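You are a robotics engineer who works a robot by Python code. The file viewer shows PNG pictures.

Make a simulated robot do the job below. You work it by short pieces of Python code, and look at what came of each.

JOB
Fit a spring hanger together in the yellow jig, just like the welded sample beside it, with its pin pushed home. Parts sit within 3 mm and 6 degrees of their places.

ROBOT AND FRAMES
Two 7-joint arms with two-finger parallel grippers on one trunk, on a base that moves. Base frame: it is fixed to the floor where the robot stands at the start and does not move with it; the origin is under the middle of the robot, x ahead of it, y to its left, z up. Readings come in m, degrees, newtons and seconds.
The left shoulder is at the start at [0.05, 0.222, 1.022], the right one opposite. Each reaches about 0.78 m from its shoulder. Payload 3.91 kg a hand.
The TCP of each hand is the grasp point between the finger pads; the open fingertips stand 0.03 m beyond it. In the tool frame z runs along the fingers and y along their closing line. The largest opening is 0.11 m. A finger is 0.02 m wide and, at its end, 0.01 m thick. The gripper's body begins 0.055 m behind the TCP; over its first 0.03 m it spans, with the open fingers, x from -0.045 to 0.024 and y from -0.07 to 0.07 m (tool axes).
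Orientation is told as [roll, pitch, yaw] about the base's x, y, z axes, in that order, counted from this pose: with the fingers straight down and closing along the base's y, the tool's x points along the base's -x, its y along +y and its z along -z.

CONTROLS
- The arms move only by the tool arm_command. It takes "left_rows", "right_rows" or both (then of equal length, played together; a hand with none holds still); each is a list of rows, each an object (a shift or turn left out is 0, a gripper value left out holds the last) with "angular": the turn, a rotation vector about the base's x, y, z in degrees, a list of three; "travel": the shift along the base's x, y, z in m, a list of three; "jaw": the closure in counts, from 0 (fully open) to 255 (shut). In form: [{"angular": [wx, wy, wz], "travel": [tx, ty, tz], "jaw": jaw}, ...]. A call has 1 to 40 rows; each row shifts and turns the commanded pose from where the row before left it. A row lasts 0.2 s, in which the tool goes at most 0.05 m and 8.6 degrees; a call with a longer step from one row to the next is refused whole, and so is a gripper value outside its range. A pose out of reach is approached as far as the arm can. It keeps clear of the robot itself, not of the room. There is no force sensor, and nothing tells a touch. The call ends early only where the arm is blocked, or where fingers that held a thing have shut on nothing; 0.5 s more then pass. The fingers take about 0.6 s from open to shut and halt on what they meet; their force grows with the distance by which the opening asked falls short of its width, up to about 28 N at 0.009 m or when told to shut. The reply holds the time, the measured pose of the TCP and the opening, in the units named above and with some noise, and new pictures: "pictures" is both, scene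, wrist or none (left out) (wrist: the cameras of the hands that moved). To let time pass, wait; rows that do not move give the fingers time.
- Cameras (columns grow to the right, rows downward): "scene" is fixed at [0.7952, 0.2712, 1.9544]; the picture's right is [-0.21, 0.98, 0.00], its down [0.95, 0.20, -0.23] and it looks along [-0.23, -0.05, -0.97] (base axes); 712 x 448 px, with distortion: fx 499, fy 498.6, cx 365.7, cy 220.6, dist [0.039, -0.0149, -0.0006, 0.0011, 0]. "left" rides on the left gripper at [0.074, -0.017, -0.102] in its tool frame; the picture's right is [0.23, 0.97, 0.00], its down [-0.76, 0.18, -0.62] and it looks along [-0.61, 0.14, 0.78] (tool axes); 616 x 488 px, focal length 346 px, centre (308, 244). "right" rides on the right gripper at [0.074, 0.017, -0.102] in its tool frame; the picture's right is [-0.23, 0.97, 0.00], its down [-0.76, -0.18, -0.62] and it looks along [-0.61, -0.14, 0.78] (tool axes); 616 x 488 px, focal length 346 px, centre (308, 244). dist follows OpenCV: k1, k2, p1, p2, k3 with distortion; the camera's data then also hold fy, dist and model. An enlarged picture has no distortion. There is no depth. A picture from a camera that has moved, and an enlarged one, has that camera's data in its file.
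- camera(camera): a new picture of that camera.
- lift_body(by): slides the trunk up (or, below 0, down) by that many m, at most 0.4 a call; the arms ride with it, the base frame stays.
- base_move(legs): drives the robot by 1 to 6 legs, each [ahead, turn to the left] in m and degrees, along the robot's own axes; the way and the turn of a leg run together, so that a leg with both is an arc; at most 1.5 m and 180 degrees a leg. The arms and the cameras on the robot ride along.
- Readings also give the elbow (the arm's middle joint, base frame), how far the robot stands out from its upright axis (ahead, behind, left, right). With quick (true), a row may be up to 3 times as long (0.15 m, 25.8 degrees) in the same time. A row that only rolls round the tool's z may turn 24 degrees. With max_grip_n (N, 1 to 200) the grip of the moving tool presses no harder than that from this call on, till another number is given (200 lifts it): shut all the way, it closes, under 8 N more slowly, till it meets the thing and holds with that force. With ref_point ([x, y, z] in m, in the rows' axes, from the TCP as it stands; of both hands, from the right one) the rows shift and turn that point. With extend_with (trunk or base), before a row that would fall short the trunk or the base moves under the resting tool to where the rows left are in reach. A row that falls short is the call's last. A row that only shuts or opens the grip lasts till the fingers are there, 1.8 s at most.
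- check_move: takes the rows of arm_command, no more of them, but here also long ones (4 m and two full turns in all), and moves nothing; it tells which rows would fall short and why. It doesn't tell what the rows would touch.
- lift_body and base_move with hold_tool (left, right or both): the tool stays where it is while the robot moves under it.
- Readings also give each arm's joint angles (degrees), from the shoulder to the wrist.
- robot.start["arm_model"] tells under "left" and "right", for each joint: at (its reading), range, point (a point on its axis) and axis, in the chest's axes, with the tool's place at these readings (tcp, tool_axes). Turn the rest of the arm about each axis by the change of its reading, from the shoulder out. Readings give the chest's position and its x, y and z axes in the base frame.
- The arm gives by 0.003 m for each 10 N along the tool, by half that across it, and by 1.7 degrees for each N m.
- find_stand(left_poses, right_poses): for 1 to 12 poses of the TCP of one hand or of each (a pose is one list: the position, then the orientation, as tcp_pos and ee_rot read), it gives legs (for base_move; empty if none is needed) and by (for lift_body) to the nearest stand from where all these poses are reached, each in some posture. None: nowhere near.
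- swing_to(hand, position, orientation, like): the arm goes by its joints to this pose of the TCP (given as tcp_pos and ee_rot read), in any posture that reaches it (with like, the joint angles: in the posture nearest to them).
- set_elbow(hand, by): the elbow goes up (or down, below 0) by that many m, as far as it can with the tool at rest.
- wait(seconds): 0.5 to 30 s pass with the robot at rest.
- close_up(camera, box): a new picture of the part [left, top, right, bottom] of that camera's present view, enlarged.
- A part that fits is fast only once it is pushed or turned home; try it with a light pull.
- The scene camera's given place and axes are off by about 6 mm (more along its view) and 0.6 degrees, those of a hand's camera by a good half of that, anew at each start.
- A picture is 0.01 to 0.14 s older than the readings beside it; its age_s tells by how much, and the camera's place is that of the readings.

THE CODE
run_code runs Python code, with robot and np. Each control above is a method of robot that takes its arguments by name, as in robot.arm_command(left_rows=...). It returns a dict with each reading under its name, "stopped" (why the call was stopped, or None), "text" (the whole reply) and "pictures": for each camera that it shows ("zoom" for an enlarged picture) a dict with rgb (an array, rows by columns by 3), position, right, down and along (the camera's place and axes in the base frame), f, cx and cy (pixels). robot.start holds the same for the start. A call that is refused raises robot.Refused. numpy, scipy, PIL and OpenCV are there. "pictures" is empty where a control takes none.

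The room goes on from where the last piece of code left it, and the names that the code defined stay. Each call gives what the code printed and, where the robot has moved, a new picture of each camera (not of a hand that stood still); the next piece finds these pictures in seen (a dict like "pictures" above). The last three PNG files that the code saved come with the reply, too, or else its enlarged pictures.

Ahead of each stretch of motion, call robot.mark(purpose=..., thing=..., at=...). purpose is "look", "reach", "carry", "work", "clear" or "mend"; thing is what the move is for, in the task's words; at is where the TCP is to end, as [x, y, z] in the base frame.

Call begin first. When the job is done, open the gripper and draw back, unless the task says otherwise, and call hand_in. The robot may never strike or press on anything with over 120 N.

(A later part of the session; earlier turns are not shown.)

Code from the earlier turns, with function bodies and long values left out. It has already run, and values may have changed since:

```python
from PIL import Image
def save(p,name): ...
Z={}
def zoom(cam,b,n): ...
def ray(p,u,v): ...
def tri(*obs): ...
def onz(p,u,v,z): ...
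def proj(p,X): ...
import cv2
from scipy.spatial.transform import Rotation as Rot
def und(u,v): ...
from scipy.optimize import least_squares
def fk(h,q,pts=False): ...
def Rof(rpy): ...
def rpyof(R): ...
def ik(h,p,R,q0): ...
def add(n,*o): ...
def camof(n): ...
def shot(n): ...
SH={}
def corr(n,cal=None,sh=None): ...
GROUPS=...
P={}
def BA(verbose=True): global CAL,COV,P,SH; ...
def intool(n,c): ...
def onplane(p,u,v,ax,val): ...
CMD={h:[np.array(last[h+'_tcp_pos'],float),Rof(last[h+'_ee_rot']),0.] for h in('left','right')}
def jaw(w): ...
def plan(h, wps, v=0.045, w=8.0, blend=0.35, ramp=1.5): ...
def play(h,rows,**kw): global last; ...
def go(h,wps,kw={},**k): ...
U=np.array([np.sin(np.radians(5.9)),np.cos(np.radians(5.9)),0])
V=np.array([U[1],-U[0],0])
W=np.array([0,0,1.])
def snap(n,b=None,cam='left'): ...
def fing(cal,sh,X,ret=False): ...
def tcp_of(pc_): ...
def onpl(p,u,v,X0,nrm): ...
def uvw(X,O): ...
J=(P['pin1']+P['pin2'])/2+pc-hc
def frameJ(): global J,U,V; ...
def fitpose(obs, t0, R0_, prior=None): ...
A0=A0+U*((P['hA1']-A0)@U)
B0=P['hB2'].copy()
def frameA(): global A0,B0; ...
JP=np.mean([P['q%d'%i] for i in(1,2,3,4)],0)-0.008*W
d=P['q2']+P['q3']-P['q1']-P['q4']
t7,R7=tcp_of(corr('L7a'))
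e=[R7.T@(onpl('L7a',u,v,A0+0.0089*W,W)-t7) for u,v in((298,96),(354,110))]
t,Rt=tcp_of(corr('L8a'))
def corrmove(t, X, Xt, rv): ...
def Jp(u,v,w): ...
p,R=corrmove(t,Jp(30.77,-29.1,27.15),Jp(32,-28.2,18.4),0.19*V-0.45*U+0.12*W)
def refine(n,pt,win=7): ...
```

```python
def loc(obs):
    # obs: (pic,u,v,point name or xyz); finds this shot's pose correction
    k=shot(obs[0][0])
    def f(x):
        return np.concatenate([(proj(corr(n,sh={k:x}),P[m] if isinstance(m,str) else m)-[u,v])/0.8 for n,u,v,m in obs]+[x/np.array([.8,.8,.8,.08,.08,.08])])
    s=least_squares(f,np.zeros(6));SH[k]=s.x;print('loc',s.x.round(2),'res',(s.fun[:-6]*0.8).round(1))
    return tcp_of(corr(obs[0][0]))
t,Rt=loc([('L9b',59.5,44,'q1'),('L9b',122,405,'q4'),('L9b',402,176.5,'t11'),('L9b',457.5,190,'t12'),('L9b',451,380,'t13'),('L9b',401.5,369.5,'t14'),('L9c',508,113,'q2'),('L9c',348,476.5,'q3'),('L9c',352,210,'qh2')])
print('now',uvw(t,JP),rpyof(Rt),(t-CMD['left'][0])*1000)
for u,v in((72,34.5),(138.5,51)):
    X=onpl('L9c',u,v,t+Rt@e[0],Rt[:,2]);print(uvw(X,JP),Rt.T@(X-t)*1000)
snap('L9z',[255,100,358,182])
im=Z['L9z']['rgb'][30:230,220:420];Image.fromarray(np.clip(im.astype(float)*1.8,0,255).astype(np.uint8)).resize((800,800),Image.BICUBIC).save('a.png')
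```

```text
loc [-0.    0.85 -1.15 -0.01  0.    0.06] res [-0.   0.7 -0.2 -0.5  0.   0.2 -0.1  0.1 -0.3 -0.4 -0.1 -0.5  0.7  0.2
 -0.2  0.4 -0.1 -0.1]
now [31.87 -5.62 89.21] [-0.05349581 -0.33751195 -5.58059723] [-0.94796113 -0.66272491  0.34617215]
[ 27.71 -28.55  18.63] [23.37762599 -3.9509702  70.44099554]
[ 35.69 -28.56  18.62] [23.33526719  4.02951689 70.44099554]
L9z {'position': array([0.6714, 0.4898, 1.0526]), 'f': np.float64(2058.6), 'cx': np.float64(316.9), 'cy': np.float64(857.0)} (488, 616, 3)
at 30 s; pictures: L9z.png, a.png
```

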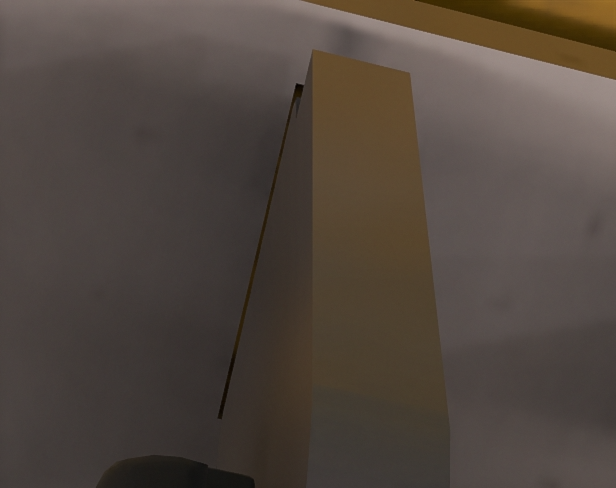

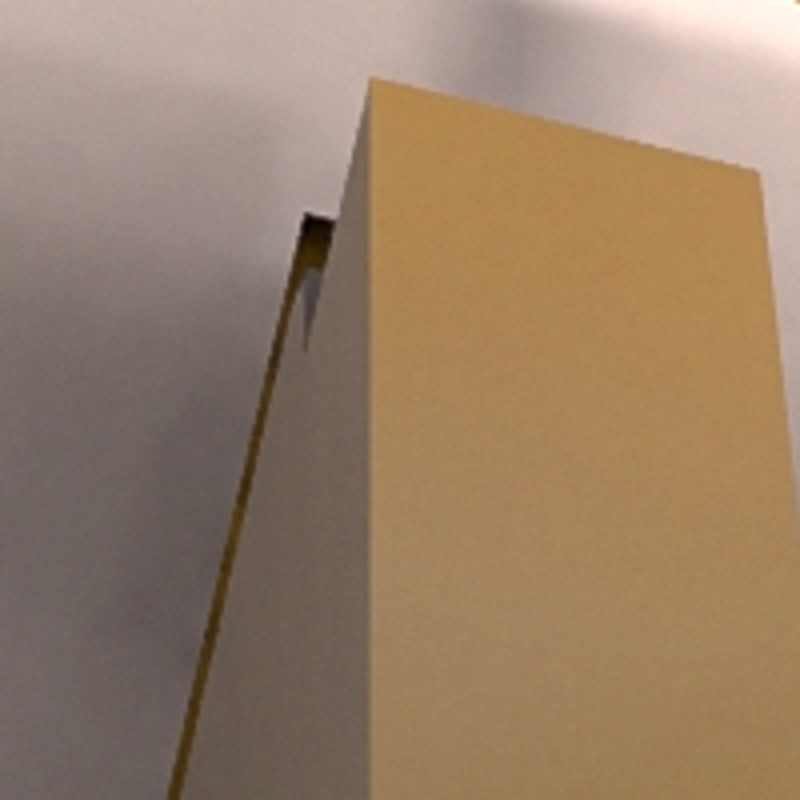

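```python
robot.mark(purpose='work',thing='first cheek of the spring hanger',at=Jp(32,-5.5,78.5).tolist())
p,R=corrmove(t,Jp(31.7,-28.55,18.6),Jp(32,-28.35,17),-0.2*W)
r=go('left',[(p,R,None),(p-0.012*W,None,None)],v=0.003)
snap('L10b',[35,20,235,178]);snap('L10c',[290,100,450,227])
t,Rt=tcp_of(corr('L10b'));print(uvw(t,JP),rpyof(Rt),(t-CMD['left'][0])*1000)
```

```text
stopped None | cmd [748.4 500.4 938.5] [ 0.19 -0.45 -5.91] | meas-cmd [ 0.6 -0.4 10.5] [0.4, -0.4, -5.6] open 0.0079 q [110.7, 60.8, -121.7, 79.2, 102.3, -78.7, 7.1] chest [0.2779, 0.0627, 1.1424] t 31.4
L10b {'position': array([0.6728, 0.4888, 1.0511]), 'f': np.float64(1065.4), 'cx': np.float64(840.8), 'cy': np.float64(690.6)} (488, 616, 3)
L10c {'position': array([0.6728, 0.4888, 1.0511]), 'f': np.float64(1329.2), 'cx': np.float64(69.8), 'cy': np.float64(553.3)} (488, 616, 3)
[31.89 -4.07 86.42] [ 0.34163978 -0.35848901 -5.46238676] [ 0.37289135 -1.00010004 11.1644459 ]
at 31 s; pictures: scene, L10b.png, L10c.png
```

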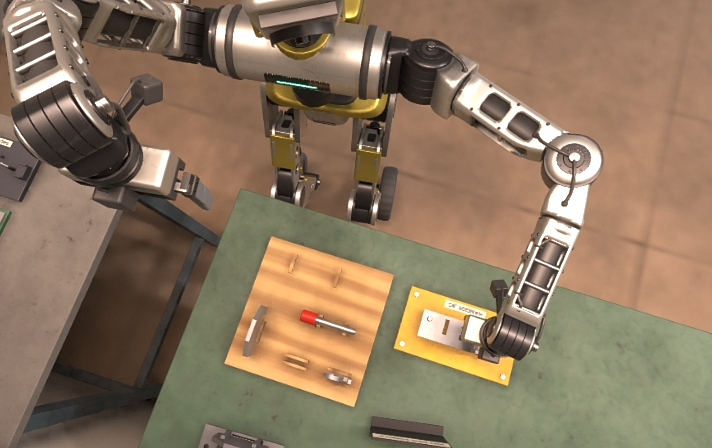

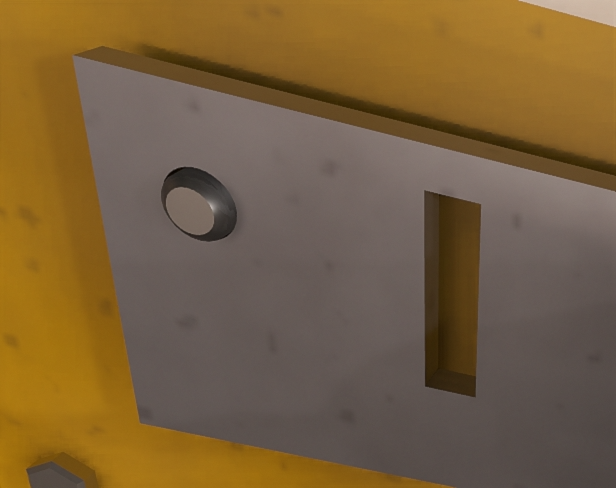

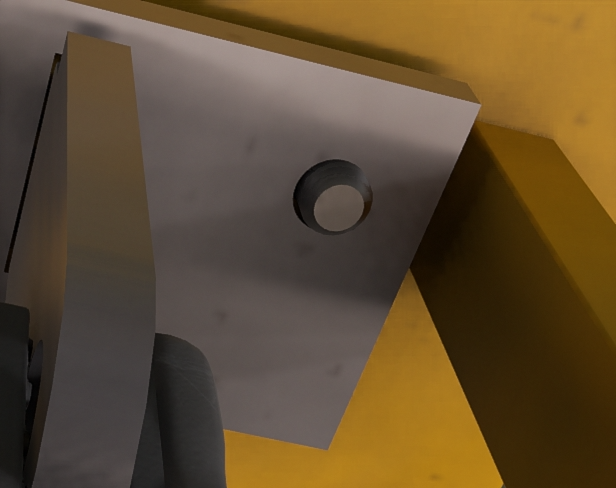

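```python
t,Rt=loc([('L10b',73,55.5,'q1'),('L10b',140,423,'q4'),('L10b',424.5,190.5,'t11'),('L10b',481.5,204.5,'t12'),('L10b',475.5,397,'t13'),('L10b',425,386,'t14'),('L10c',480.5,104,'q2'),('L10c',327.5,449.5,'q3'),('L10c',333,197,'qh2')])
print('now',uvw(t,JP),rpyof(Rt),(t-CMD['left'][0])*1000)
for u,v in((68,31),(130.5,46.5)):
    X=onpl('L10c',u,v,t+Rt@e[0],Rt[:,2]);print(uvw(X,JP),Rt.T@(X-t)*1000)
snap('L10z',[255,100,358,182])
def big(n,b,s=4,g=1.8,name='a.png'):
    im=np.asarray(Z[n]['rgb'])[b[1]:b[3],b[0]:b[2]];Image.fromarray(np.clip(im.astype(float)*g,0,255).astype(np.uint8)).resize((im.shape[1]*s,im.shape[0]*s),Image.BICUBIC).save(name)
big('L10z',[220,30,420,230]);big('L10z',[150,280,350,480],name='b.png')
```

```text
loc [-0.09 -0.34 -0.61  0.01 -0.02  0.1 ] res [ 0.3  0.4 -0.2 -0.2  0.2 -0.2 -0.2 -0.6 -0.4 -0.4 -0.1  0.   0.6  0.9
  0.4 -0.1 -0.7 -0.1]
now [31.61 -4.69 86.67] [ 0.38852292 -0.33840344 -5.5543666 ] [-0.27217393 -1.218813   11.41001021]
[ 27.99 -27.79  16.07] [23.54199803 -3.94074982 70.44099554]
[ 35.99 -27.8   16.12] [23.50161672  4.05934963 70.44099554]
L10z {'position': array([0.6728, 0.4888, 1.0511]), 'f': np.float64(2058.6), 'cx': np.float64(316.9), 'cy': np.float64(857.0)} (488, 616, 3)
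at 31 s; pictures: L10z.png, a.png, b.png
```

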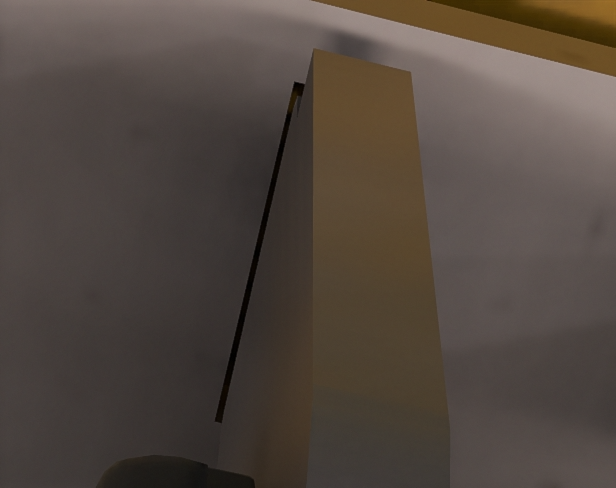

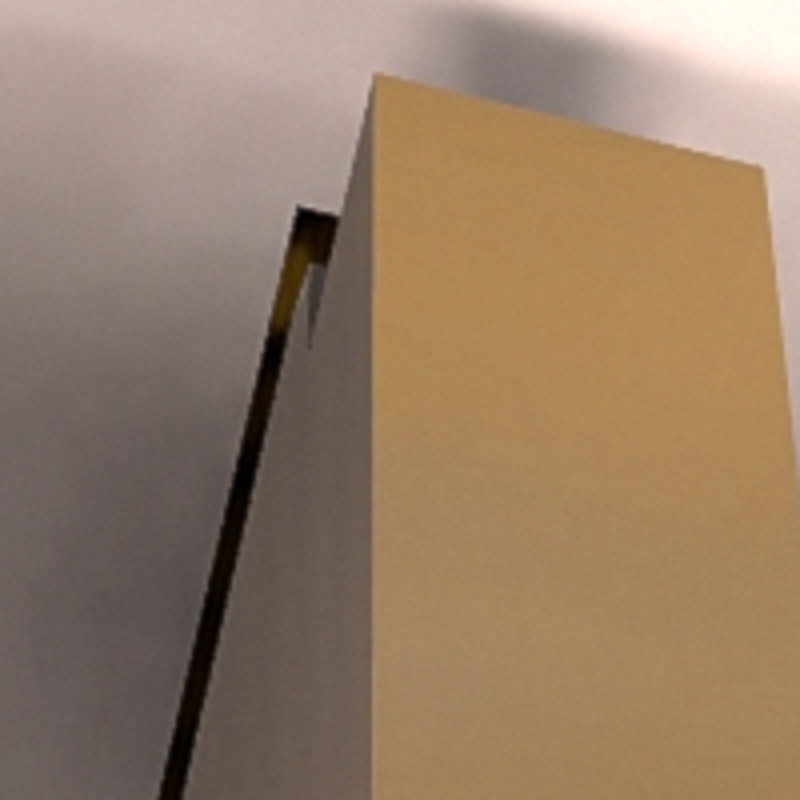

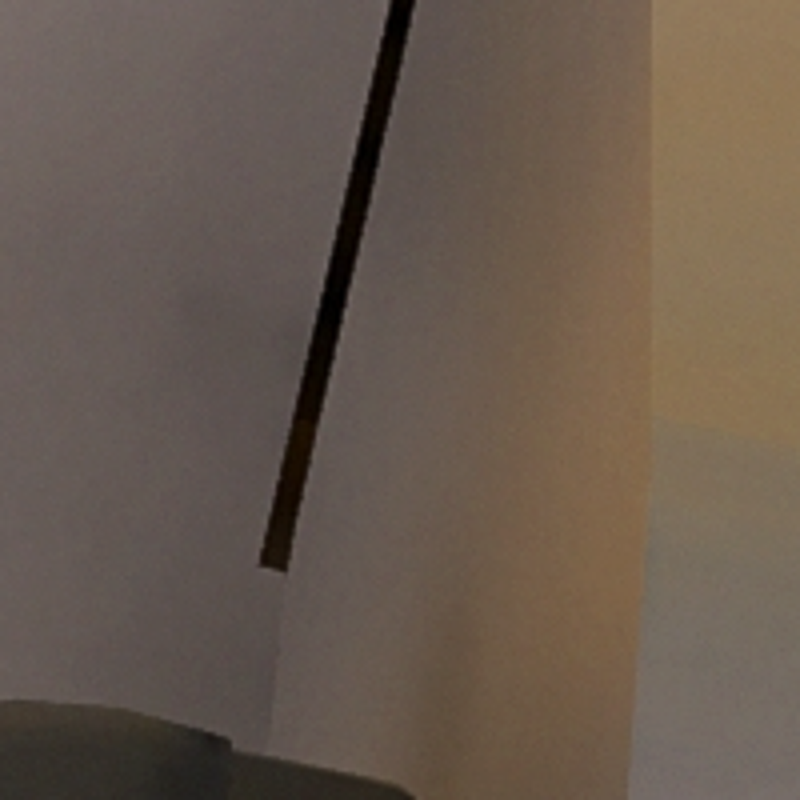

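```python
robot.mark(purpose='mend',thing='first cheek of the spring hanger',at=Jp(31.7,-5.9,87.4).tolist())
c0=CMD['left'][0].copy()
r=go('left',[(c0+0.0118*W-0.0003*U-0.00053*V,None,None)],v=0.008)
snap('L11z',[255,100,358,182]);snap('L11b',[35,20,235,178]);snap('L11c',[290,100,450,227])
big('L11z',[220,30,420,230]);big('L11z',[150,280,350,480],name='b.png')
```

```text
stopped None | cmd [747.9 500.2 950.3] [ 0.19 -0.45 -5.91] | meas-cmd [0.3 0.3 1.9] [-0.1, -0.2, -5.5] open 0.0079 q [111.0, 61.3, -121.3, 79.8, 102.2, -79.2, 7.2] chest [0.2793, 0.0634, 1.1415] t 32.4
L11z {'position': array([0.6723, 0.4921, 1.052 ]), 'f': np.float64(2058.6), 'cx': np.float64(316.9), 'cy': np.float64(857.0)} (488, 616, 3)
L11b {'position': array([0.6723, 0.4921, 1.052 ]), 'f': np.float64(1065.4), 'cx': np.float64(840.8), 'cy': np.float64(690.6)} (488, 616, 3)
L11c {'position': array([0.6723, 0.4921, 1.052 ]), 'f': np.float64(1329.2), 'cx': np.float64(69.8), 'cy': np.float64(553.3)} (488, 616, 3)
at 32 s; pictures: scene, L11c.png, a.png, b.png
```

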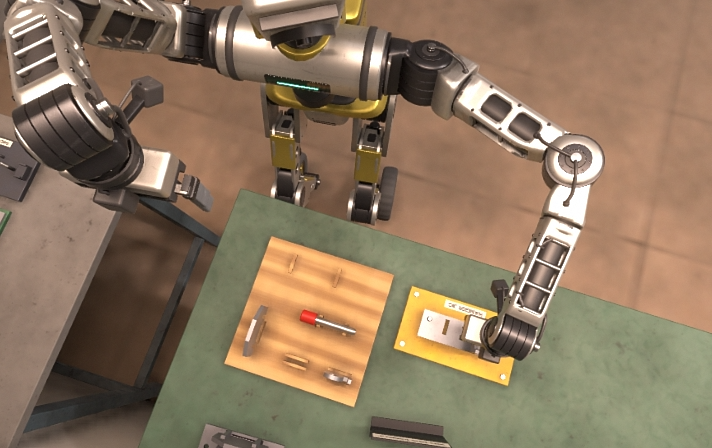

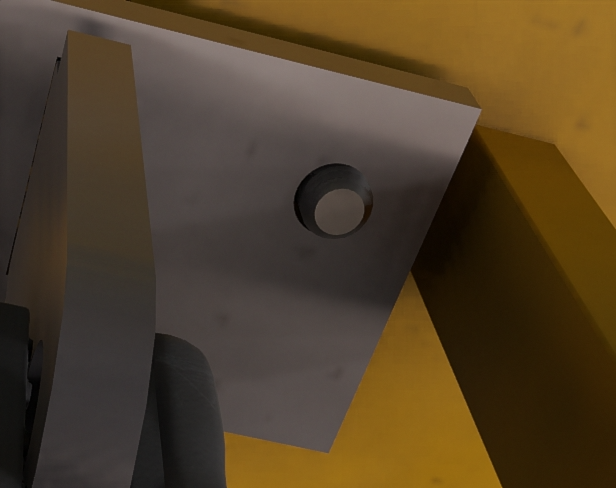

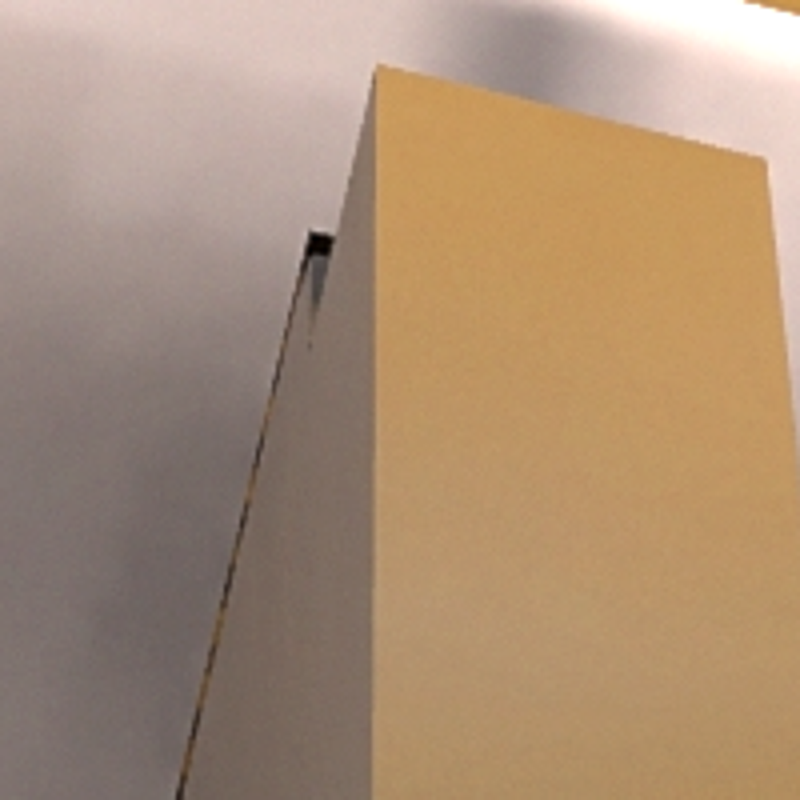

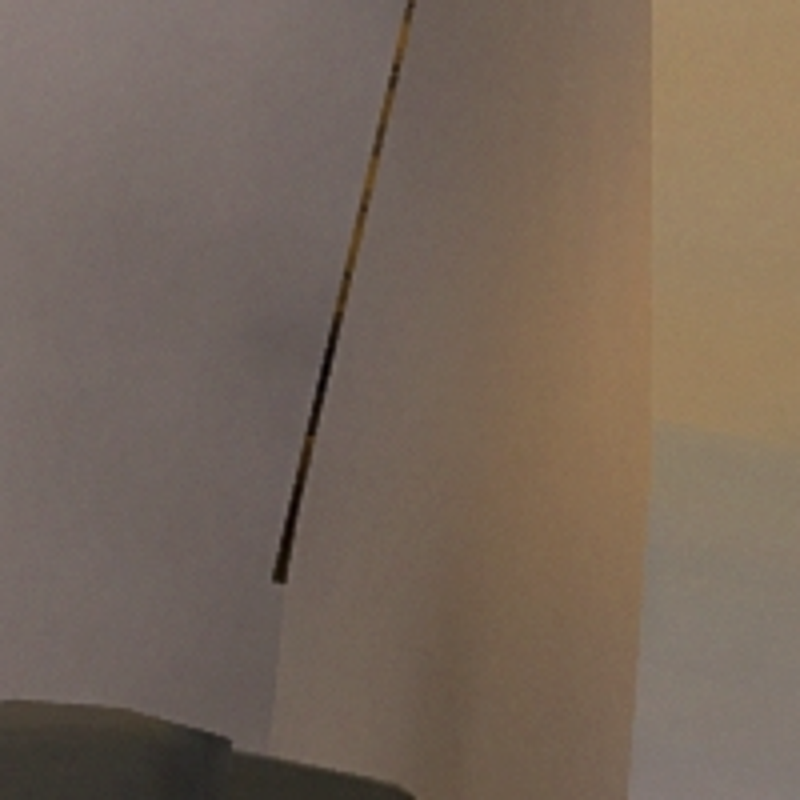

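```python
robot.mark(purpose='work',thing='first cheek of the spring hanger',at=Jp(31.7,-5.9,78.5).tolist())
c0=CMD['left'][0].copy()
r=go('left',[(c0-0.0006*W-0.0002*V+0.00003*U,None,None),(c0-0.004*W-0.0004*V+0.00003*U,None,None)],v=0.0015)
snap('L12z',[255,100,358,182])
big('L12z',[220,30,420,230]);big('L12z',[150,280,350,480],name='b.png')
```

```text
stopped None | cmd [747.5 500.3 946.3] [ 0.19 -0.45 -5.91] | meas-cmd [-0.1 -0.4  0.8] [0.0, -0.4, -5.5] open 0.0078 q [110.7, 61.6, -121.3, 80.1, 101.9, -78.6, 7.3] chest [0.2796, 0.0635, 1.1417] t 33.6
L12z {'position': array([0.6701, 0.4905, 1.0489]), 'f': np.float64(2058.6), 'cx': np.float64(316.9), 'cy': np.float64(857.0)} (488, 616, 3)
at 34 s; pictures: scene, left, L12z.png, a.png, b.png
```

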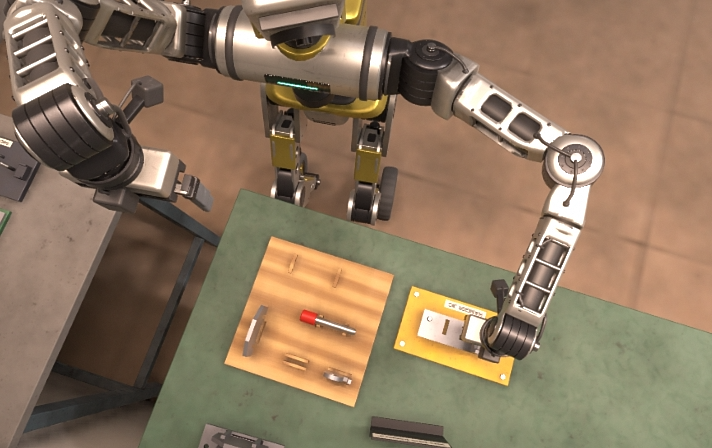

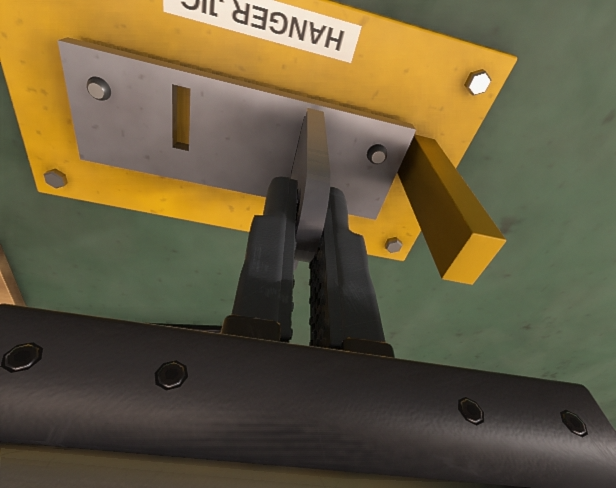

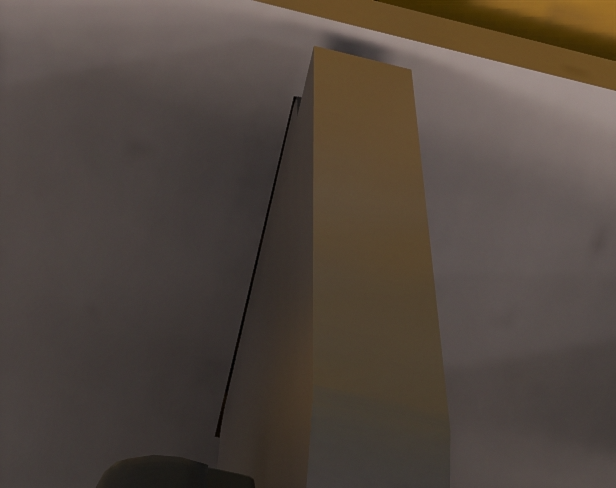

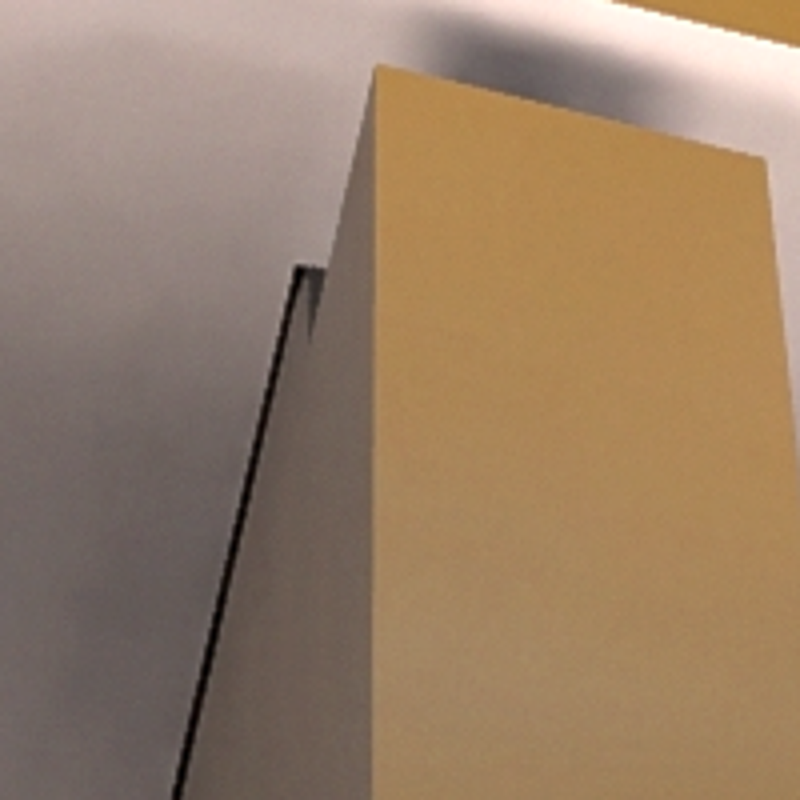

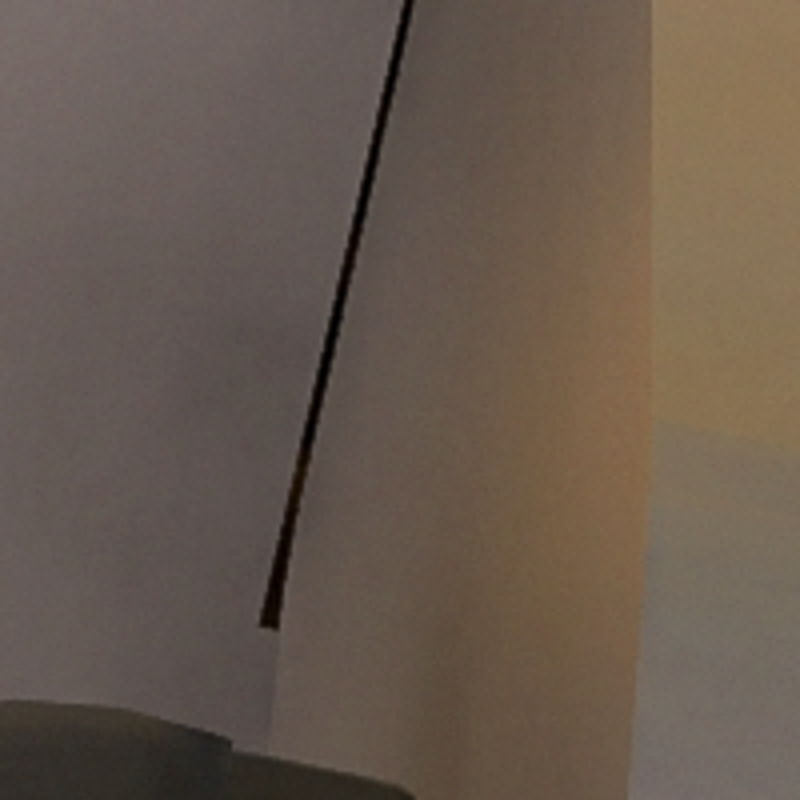

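```python
c0=CMD['left'][0].copy()
r=go('left',[(c0-0.008*W,None,None)],v=0.004)
snap('L13z',[255,100,358,182]);snap('L13b',[35,20,235,178]);snap('L13c',[290,100,450,227])
```

```text
stopped None | cmd [747.5 500.3 938.3] [ 0.19 -0.45 -5.91] | meas-cmd [0.7 0.7 3.9] [-0.2, -0.4, -5.6] open 0.0078 q [109.7, 61.4, -121.2, 79.7, 101.9, -78.0, 7.1] chest [0.2792, 0.063, 1.1418] t 34.6
L13z {'position': array([0.6706, 0.4905, 1.0444]), 'f': np.float64(2058.6), 'cx': np.float64(316.9), 'cy': np.float64(857.0)} (488, 616, 3)
L13b {'position': array([0.6706, 0.4905, 1.0444]), 'f': np.float64(1065.4), 'cx': np.float64(840.8), 'cy': np.float64(690.6)} (488, 616, 3)
L13c {'position': array([0.6706, 0.4905, 1.0444]), 'f': np.float64(1329.2), 'cx': np.float64(69.8), 'cy': np.float64(553.3)} (488, 616, 3)
at 35 s; pictures: scene, left, L13z.png, L13b.png, L13c.png
```

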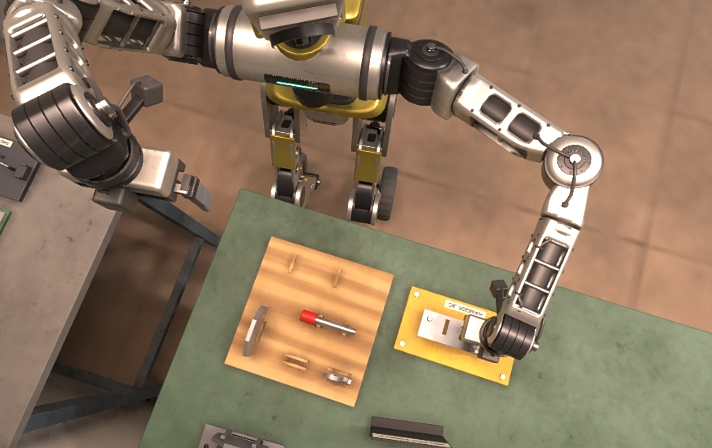

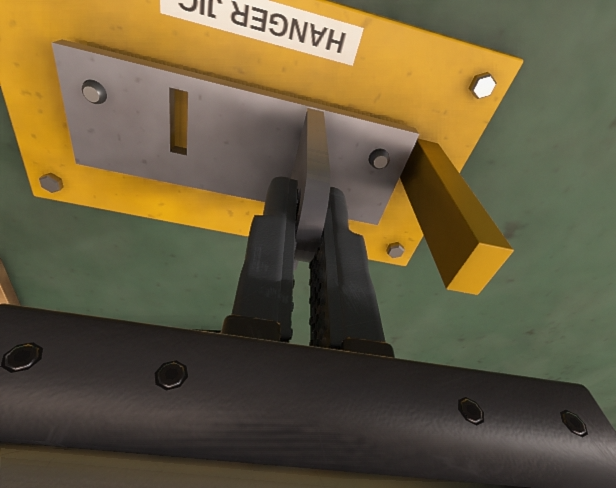

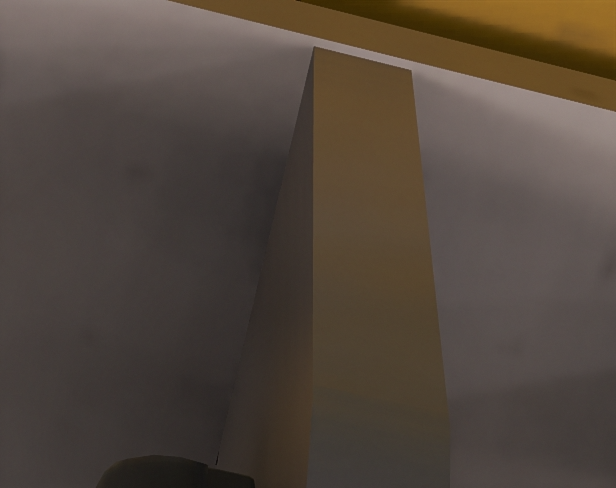

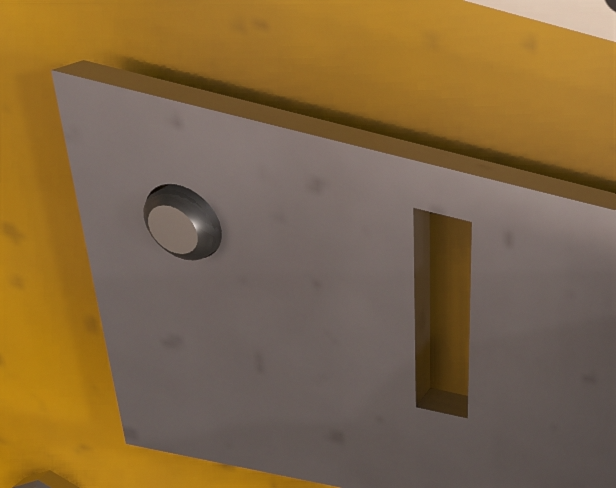

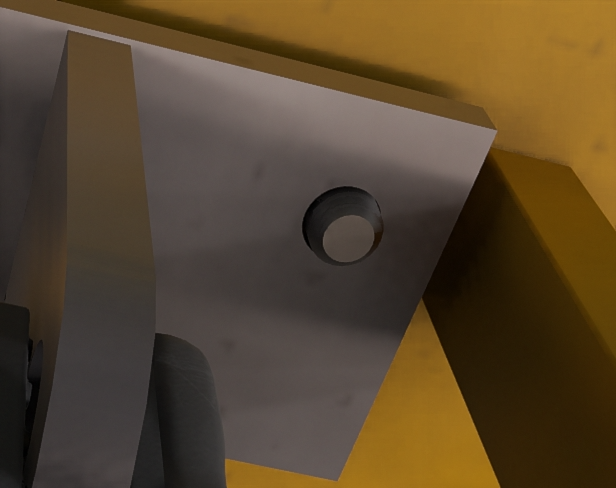

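```python
t,Rt=loc([('L13b',52,71,'q1'),('L13b',125.5,443.5,'q4'),('L13b',413.5,208,'t11'),('L13b',472,222,'t12'),('L13b',467.5,418,'t13'),('L13b',416,407,'t14'),('L13c',497.5,130.5,'q2'),('L13c',337,480.5,'q3'),('L13c',343,226,'qh2')])
print('now',uvw(t,JP),rpyof(Rt),(t-CMD['left'][0])*1000)
for u,v in((314,46),(411.5,69.5)):
    X=onpl('L13z',u,v,t+Rt@e[0],Rt[:,2]);print(uvw(X,JP),Rt.T@(X-t)*1000, uvw(onpl('L13z',u,v,Jp(0,0,8),W),JP))
assert uvw(X,JP)[2]<9.5
gB=B0-0.035*U+0.0785*W
robot.mark(purpose='clear',thing='first cheek of the spring hanger',at=Jp(32,-6,135).tolist())
play('left',[dict(travel=[0,0,0.002],jaw=int(jaw(0.03))),dict()])
robot.mark(purpose='reach',thing='second cheek of the spring hanger',at=gB.tolist())
c0=CMD['left'][0].copy();hv=gB+0.05*W+np.array([0.0018,-0.0005,0.0005])
rows,pk=plan('left',[(c0+0.06*W,None,None),(hv+0.012*W,[0,0.1,80],0.04),(hv,[0,0.1,84.1],None)],v=0.036,ramp=2)
print(robot.check_move(left_rows=rows)['text'])
r=play('left',rows)
snap('L14');snap('L14a',[220,75,400,218]);snap('L14h',[250,145,353,227])
```

```text
loc [-0.61  0.16  0.71 -0.02 -0.06  0.08] res [ 0.  -0.1 -0.2 -0.1  0.4  0.1  0.1 -0.  -0.2 -0.3 -0.2 -0.1 -0.4  1.1
  0.5  0.2 -0.2 -0.9]
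now [31.83 -5.45 79.3 ] [-0.11975822 -0.48476379 -5.65416435] [-0.05542296 -0.75081033  4.24503449]
[ 27.55 -28.55   8.67] [23.71354144 -4.01298362 70.44099554] [ 27.6  -28.34   8.  ]
[ 35.59 -28.6    8.66] [23.7259215   4.0255584  70.44099554] [ 35.67 -28.39   8.  ]
stopped None | cmd [747.5 500.3 940.3] [ 0.19 -0.45 -5.91] | meas-cmd [-0.8  0.6  1.3] [0.1, -0.3, -5.9] open 0.0297 q [109.8, 61.5, -121.2, 80.1, 101.6, -78.0, 7.2] chest [0.2792, 0.0632, 1.1416] t 35.3
every row is in reach
stopped None | cmd [885.  226.8 983.7] [-0.   0.1 84.1] | meas-cmd [-1.7 -1.  -1.2] [0.2, 0.0, 84.2] open 0.0388 q [102.1, 9.0, -118.4, 38.9, 118.4, -83.7, 107.7] chest [0.2794, 0.0632, 1.1424] t 38.7
L14a {'position': array([0.8925, 0.1518, 1.0849]), 'f': np.float64(1180.5), 'cx': np.float64(301.2), 'cy': np.float64(576.7)} (488, 616, 3)
L14h {'position': array([0.8925, 0.1518, 1.0849]), 'f': np.float64(2058.6), 'cx': np.float64(346.7), 'cy': np.float64(589.2)} (488, 616, 3)
at 39 s; pictures: scene, left, L14a.png, L14h.png
```

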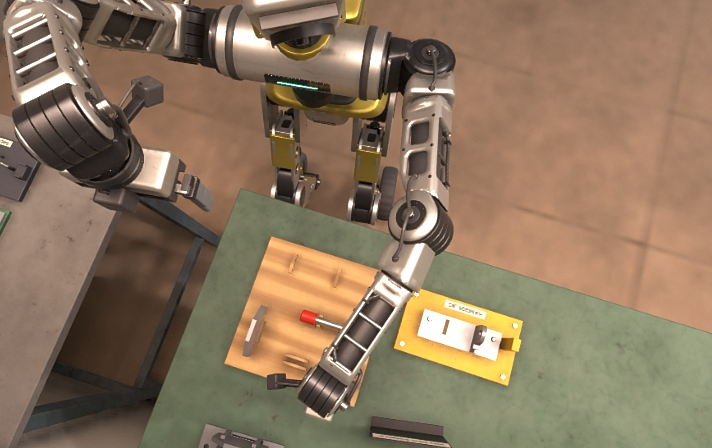

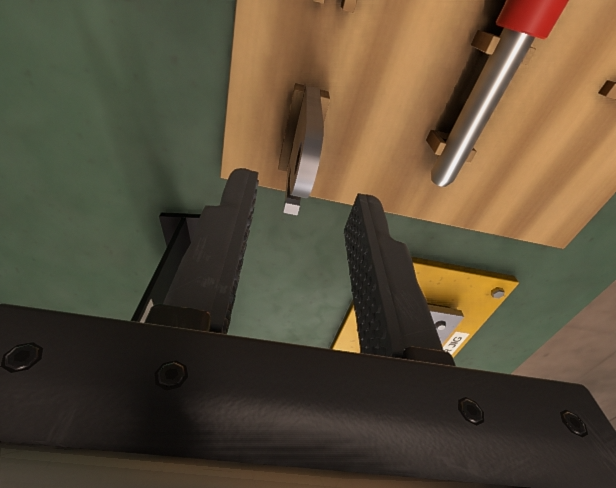

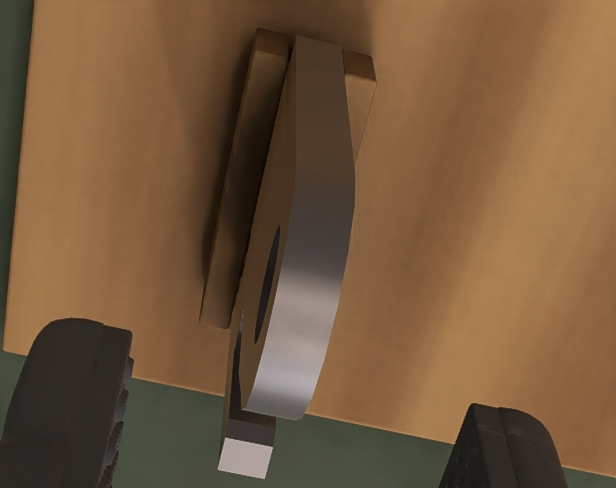

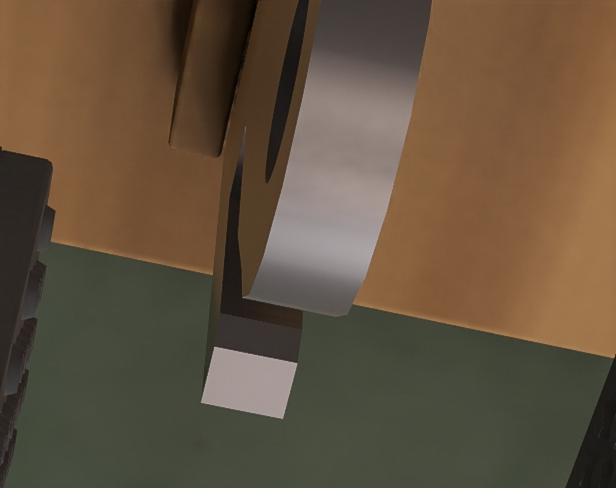

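```python
snap('L14p',[380,0,616,200]);snap('L14j',[420,225,590,360]);zoom('scene',[402,298,521,373],'Sj5')
t,Rt=loc([('L14h',201,403,'hB3'),('L14h',283,418.5,'hB2'),('L14h',297,363.5,'hB1'),('L14h',214,346.5,'hB4'),('L14a',3,350,'tray3')])
print(uvw(t,B0),rpyof(Rt),(t-CMD['left'][0])*1000)
print([uvw(onpl('L14a',u,v,B0+0.0085*W,W),B0) for u,v in((295,35),(342,46))])
```

```text
L14p {'position': array([0.8925, 0.1518, 1.0849]), 'f': np.float64(844.0), 'cx': np.float64(-135.5), 'cy': np.float64(595.4)} (488, 616, 3)
L14j {'position': array([0.8925, 0.1518, 1.0849]), 'f': np.float64(1250.4), 'cx': np.float64(-404.1), 'cy': np.float64(68.7)} (488, 616, 3)
Sj5 {'position': array([0.7952, 0.2712, 1.9544]), 'f': np.float64(2989.0), 'cx': np.float64(-215.1), 'cy': np.float64(-461.9)} (449, 712, 3)
loc [-0.58 -0.73 -1.28 -0.1  -0.07 -0.16] res [-0.6  0.4  0.8  0.1  1.3 -1.3 -0.9 -0.5 -1.3  2.7]
[-36.34   0.28 128.87] [ 7.00269269e-02 -5.73079808e-02  8.43278069e+01] [-1.65557662 -0.85830396 -0.12525508]
[array([-57.18,   4.32,   8.5 ]), array([-57.36,  -4.06,   8.5 ])]
at 39 s; pictures: L14p.png, L14j.png, Sj5.png
```

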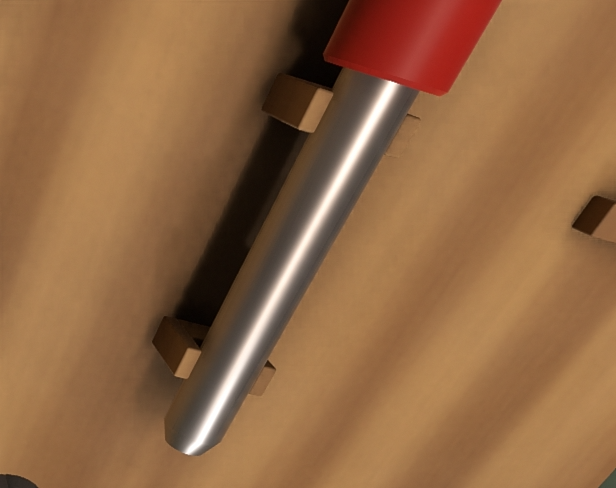

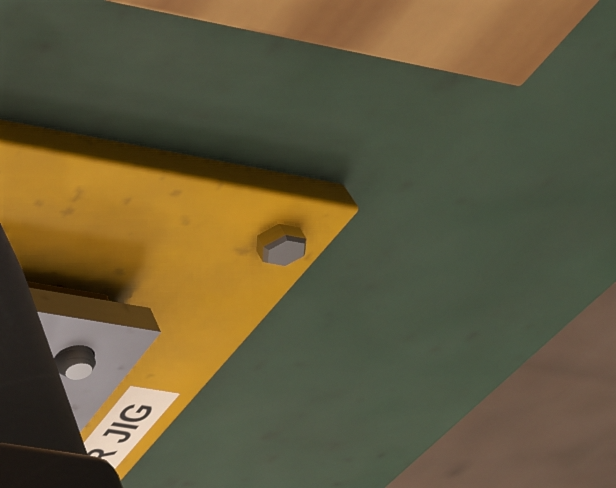

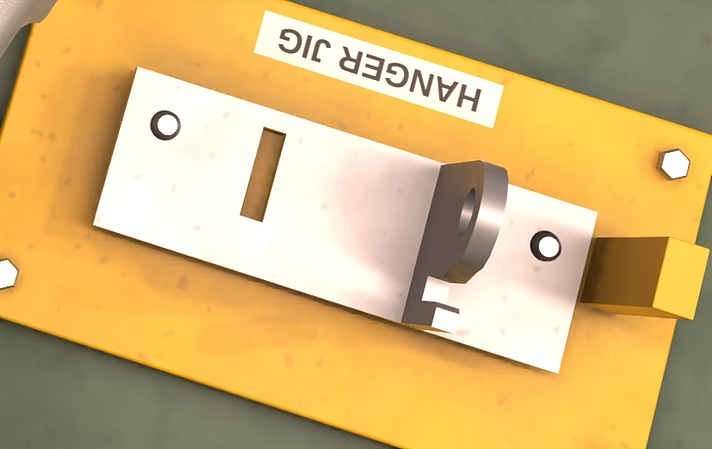

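```python
add('hB3',('L14h',201,403));add('hB2',('L14h',283,418.5));add('hB1',('L14h',297,363.5));add('hB4',('L14h',214,346.5));add('tray3',('L14a',3,350))
add('tray2',('L14j',522,86));add('q1',('L14j',160.5,332));add('pin1',('L14j',78.5,372));add('lab1',('L14j',180,393));add('lab2',('L14j',131,386.5));add('bolt1',('L14j',285,253.5))
BA();frameJ();frameA();JP=np.mean([P['q%d'%i] for i in(1,2,3,4)],0)-0.008*W
t,Rt=tcp_of(corr('L14h'));print(uvw(t,B0),rpyof(Rt),(t-CMD['left'][0])*1000)
gB=B0-0.0345*U+0.079*W
d=gB-t;c0=CMD['left'][0].copy();print(d)
assert np.abs(d[:2]).max()<0.003
robot.mark(purpose='reach',thing='second cheek of the spring hanger',at=gB.tolist())
rows,pk=plan('left',[(c0+d,[0.1,0.1,83.95],0.028)],v=0.025)
r=play('left',rows+[dict(jaw=255)])
snap('L15');snap('L15a',[190,80,370,223]);snap('L15z',[255,100,358,182]);snap('L15p',[400,0,616,260])
t,Rt=tcp_of(corr('L15a'));print(uvw(t,B0),rpyof(Rt),(t-CMD['left'][0])*1000)
```

```text
scene [ 3.79  2.22 -5.93 -0.1  -0.04  0.2 ] +- [1.77 1.87 2.47 0.1  0.09 0.06]
left [ 1.22 -3.37  2.85 -0.33  0.19 -0.14] +- [0.16 1.49 1.88 0.06 0.05 0.05]
right [ 4.09  4.13 -3.66 -0.08 -0.08 -0.38] +- [1.25 1.97 2.   0.13 0.11 0.08]
left [0.3776 0.2937 1.2279] [-0.64  0.77 -0.01 -0.06 -0.07 -0.02]
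left [0.6492 0.3666 1.3484] [ 0.97 -0.18  0.08  0.03  0.04  0.18]
left [0.6684 0.2428 1.0793] [-0.64  0.07 -0.14  0.    0.04 -0.06]
left [0.6729 0.4901 1.0639] [-0.33 -1.33  0.1   0.03 -0.01  0.01]
left [0.7402 0.5397 1.012 ] [ 0.6  -0.07  0.06  0.01  0.03 -0.02]
left [0.864 0.222 1.084] [-0.53  0.98 -0.52 -0.02 -0.05  0.03]
left [0.8668 0.2183 1.0368] [ 0.17 -0.64  0.11  0.02  0.02 -0.01]
left [0.8925 0.1518 1.0849] [-0.52 -0.21  0.06 -0.02 -0.04 -0.03]
right [ 0.318  -0.0811  1.3306] [ 0.29 -0.21 -0.05  0.02  0.02 -0.02]
right [ 0.5981 -0.0067  1.4494] [-0.19  0.31  0.   -0.02 -0.03  0.01]
bad hr1 ('L2c', 534, 56) [ 0.2 -3.1]
cost 107.9099507837453 336
J [749.23787206 467.6044536  863.06522419] ang 5.921217311794152
[-35.38   0.13 128.  ] [1.54261512e-01 4.38129468e-02 8.42394253e+01] [-1.92732373  0.2187326  -0.96359697]
[-3.37746813e-05  8.90336468e-04 -4.89961636e-02]
stopped None | cmd [885.  227.7 934.7] [ 0.1   0.1  83.95] | meas-cmd [-0.7 -0.   1.1] [0.3, 0.2, 83.9] open 0.0078 q [97.0, 9.0, -118.0, 38.5, 115.9, -79.5, 107.3] chest [0.2793, 0.0632, 1.1424] t 40.3
L15a {'position': array([0.8943, 0.1519, 1.0364]), 'f': np.float64(1180.5), 'cx': np.float64(403.6), 'cy': np.float64(559.7)} (488, 616, 3)
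L15z {'position': array([0.8943, 0.1519, 1.0364]), 'f': np.float64(2058.6), 'cx': np.float64(316.9), 'cy': np.float64(857.0)} (488, 616, 3)
L15p {'position': array([0.8943, 0.1519, 1.0364]), 'f': np.float64(649.3), 'cx': np.float64(37.9), 'cy': np.float64(458.0)} (488, 616, 3)
[-35.06   1.82  79.63] [ 0.1748245   0.09034939 83.86739968] [-0.17373134 -0.52616032 -0.33813851]
at 40 s; pictures: scene, left, L15a.png, L15z.png, L15p.png
```

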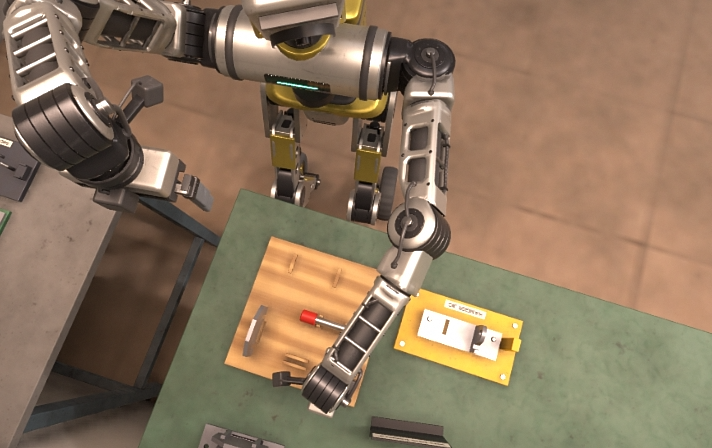

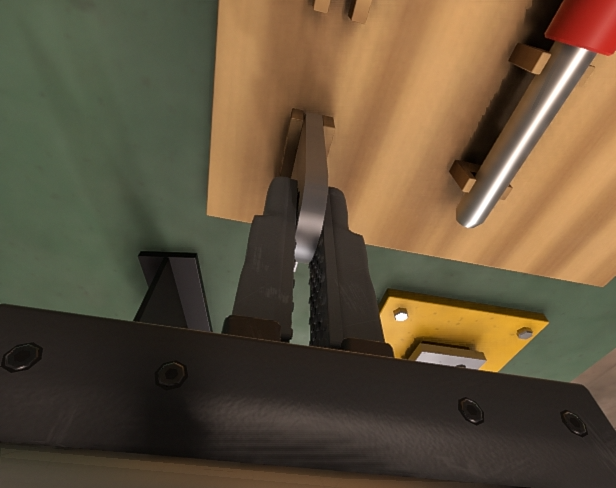

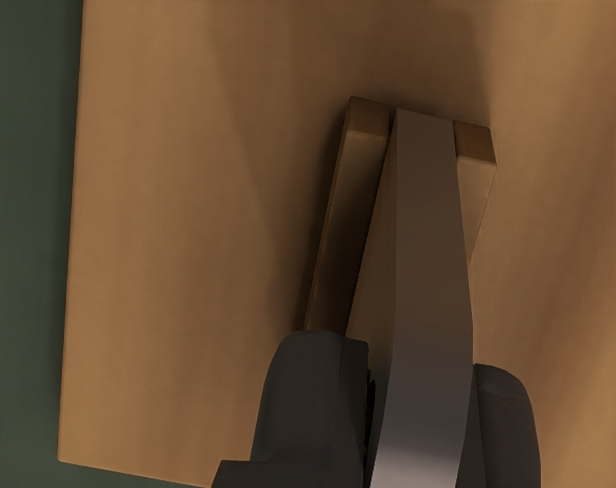

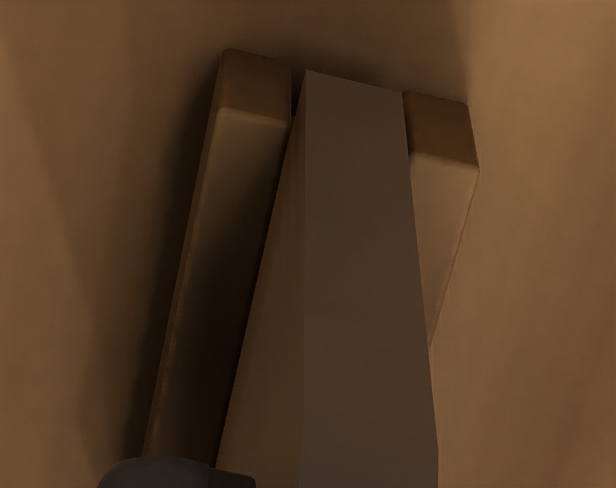

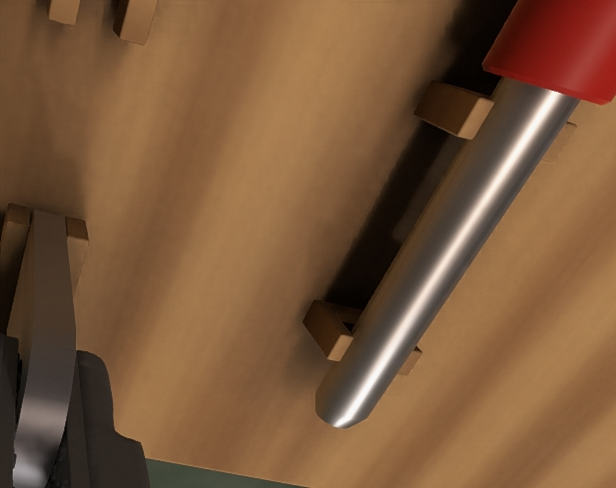

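```python
add('hs1',('L14a',377,80),('L15z',479,169));add('hs2',('L14a',253,50),('L15z',215,108))
snap('L15j',[380,240,616,400])
hs=[onpl('L14a',u,v,B0+0.014*W,W) for u,v in((377,80),(253,50))]
t,Rt=loc([('L15a',57.5,460,'tray3'),('L15z',479,169,hs[0]),('L15z',215,108,hs[1]),('L15',604,286.5,'tray2')])
print(uvw(t,B0),rpyof(Rt))
e=[Rt.T@(onpl('L15z',u,v,B0+0.0089*W,W)-t) for u,v in((306,69),(402.5,92))];print(np.array(e)*1000,[uvw(t+Rt@x,B0) for x in e])
up=Rt.T@W;print('up in tool',up)
Rn=Rof([0.1,0.0,-5.9]);Rn=Rot.from_rotvec(np.radians(-0.2*U)).as_matrix()@Rn
tn=Jp(-32.3,-28.88,19.3)-Rn@np.mean(e,0)
hv=tn-np.array([-0.0008,-0.0006,0.0002])
robot.mark(purpose='carry',thing='second cheek of the spring hanger',at=(tn-0.0106*W).tolist())
c0=CMD['left'][0].copy()
r=go('left',[(c0+0.04*W,None,None),(c0*0.75+hv*0.25+0.06*W,[0,0,62],None),(hv+0.02*W,Rn,None),(hv,Rn,None)],v=0.033,ramp=2.5)
snap('L16');snap('L16z',[255,100,358,182]);snap('L16b',[160,55,340,198])
big('L16z',[220,30,420,230]);big('L16z',[150,280,350,480],name='b.png')
```

```text
L15j {'position': array([0.8943, 0.1519, 1.0364]), 'f': np.float64(902.9), 'cx': np.float64(-187.9), 'cy': np.float64(45.6)} (488, 616, 3)
loc [ 1.82  0.53 -1.13 -0.06 -0.04 -0.01] res [-0.3  1.3  0.4 -1.4  0.   0.8 -1.6  1.1]
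[-35.63   0.17  80.93] [1.54255573e-01 2.52884978e-02 8.38508024e+01]
[[21.50879987 -4.2020662  72.02359189]
 [21.52214262  3.87139853 72.04533376]] [array([-57.19,   4.09,   8.9 ]), array([-57.17,  -3.98,   8.9 ])]
up in tool [ 4.41367536e-04  2.69226412e-03 -9.99996278e-01]
stopped None | cmd [739.2 436.6 954.5] [ 0.1 -0.2 -5.9] | meas-cmd [-0.   0.1 -0.7] [0.2, -0.2, -5.8] open 0.0078 q [113.0, 59.2, -121.7, 90.4, 101.5, -78.3, 19.3] chest [0.2794, 0.0633, 1.1423] t 44.0
L16z {'position': array([0.6621, 0.4273, 1.0562]), 'f': np.float64(2058.6), 'cx': np.float64(316.9), 'cy': np.float64(857.0)} (488, 616, 3)
L16b {'position': array([0.6621, 0.4273, 1.0562]), 'f': np.float64(1180.5), 'cx': np.float64(505.9), 'cy': np.float64(645.0)} (488, 616, 3)
at 44 s; pictures: scene, left, L16b.png, a.png, b.png
```

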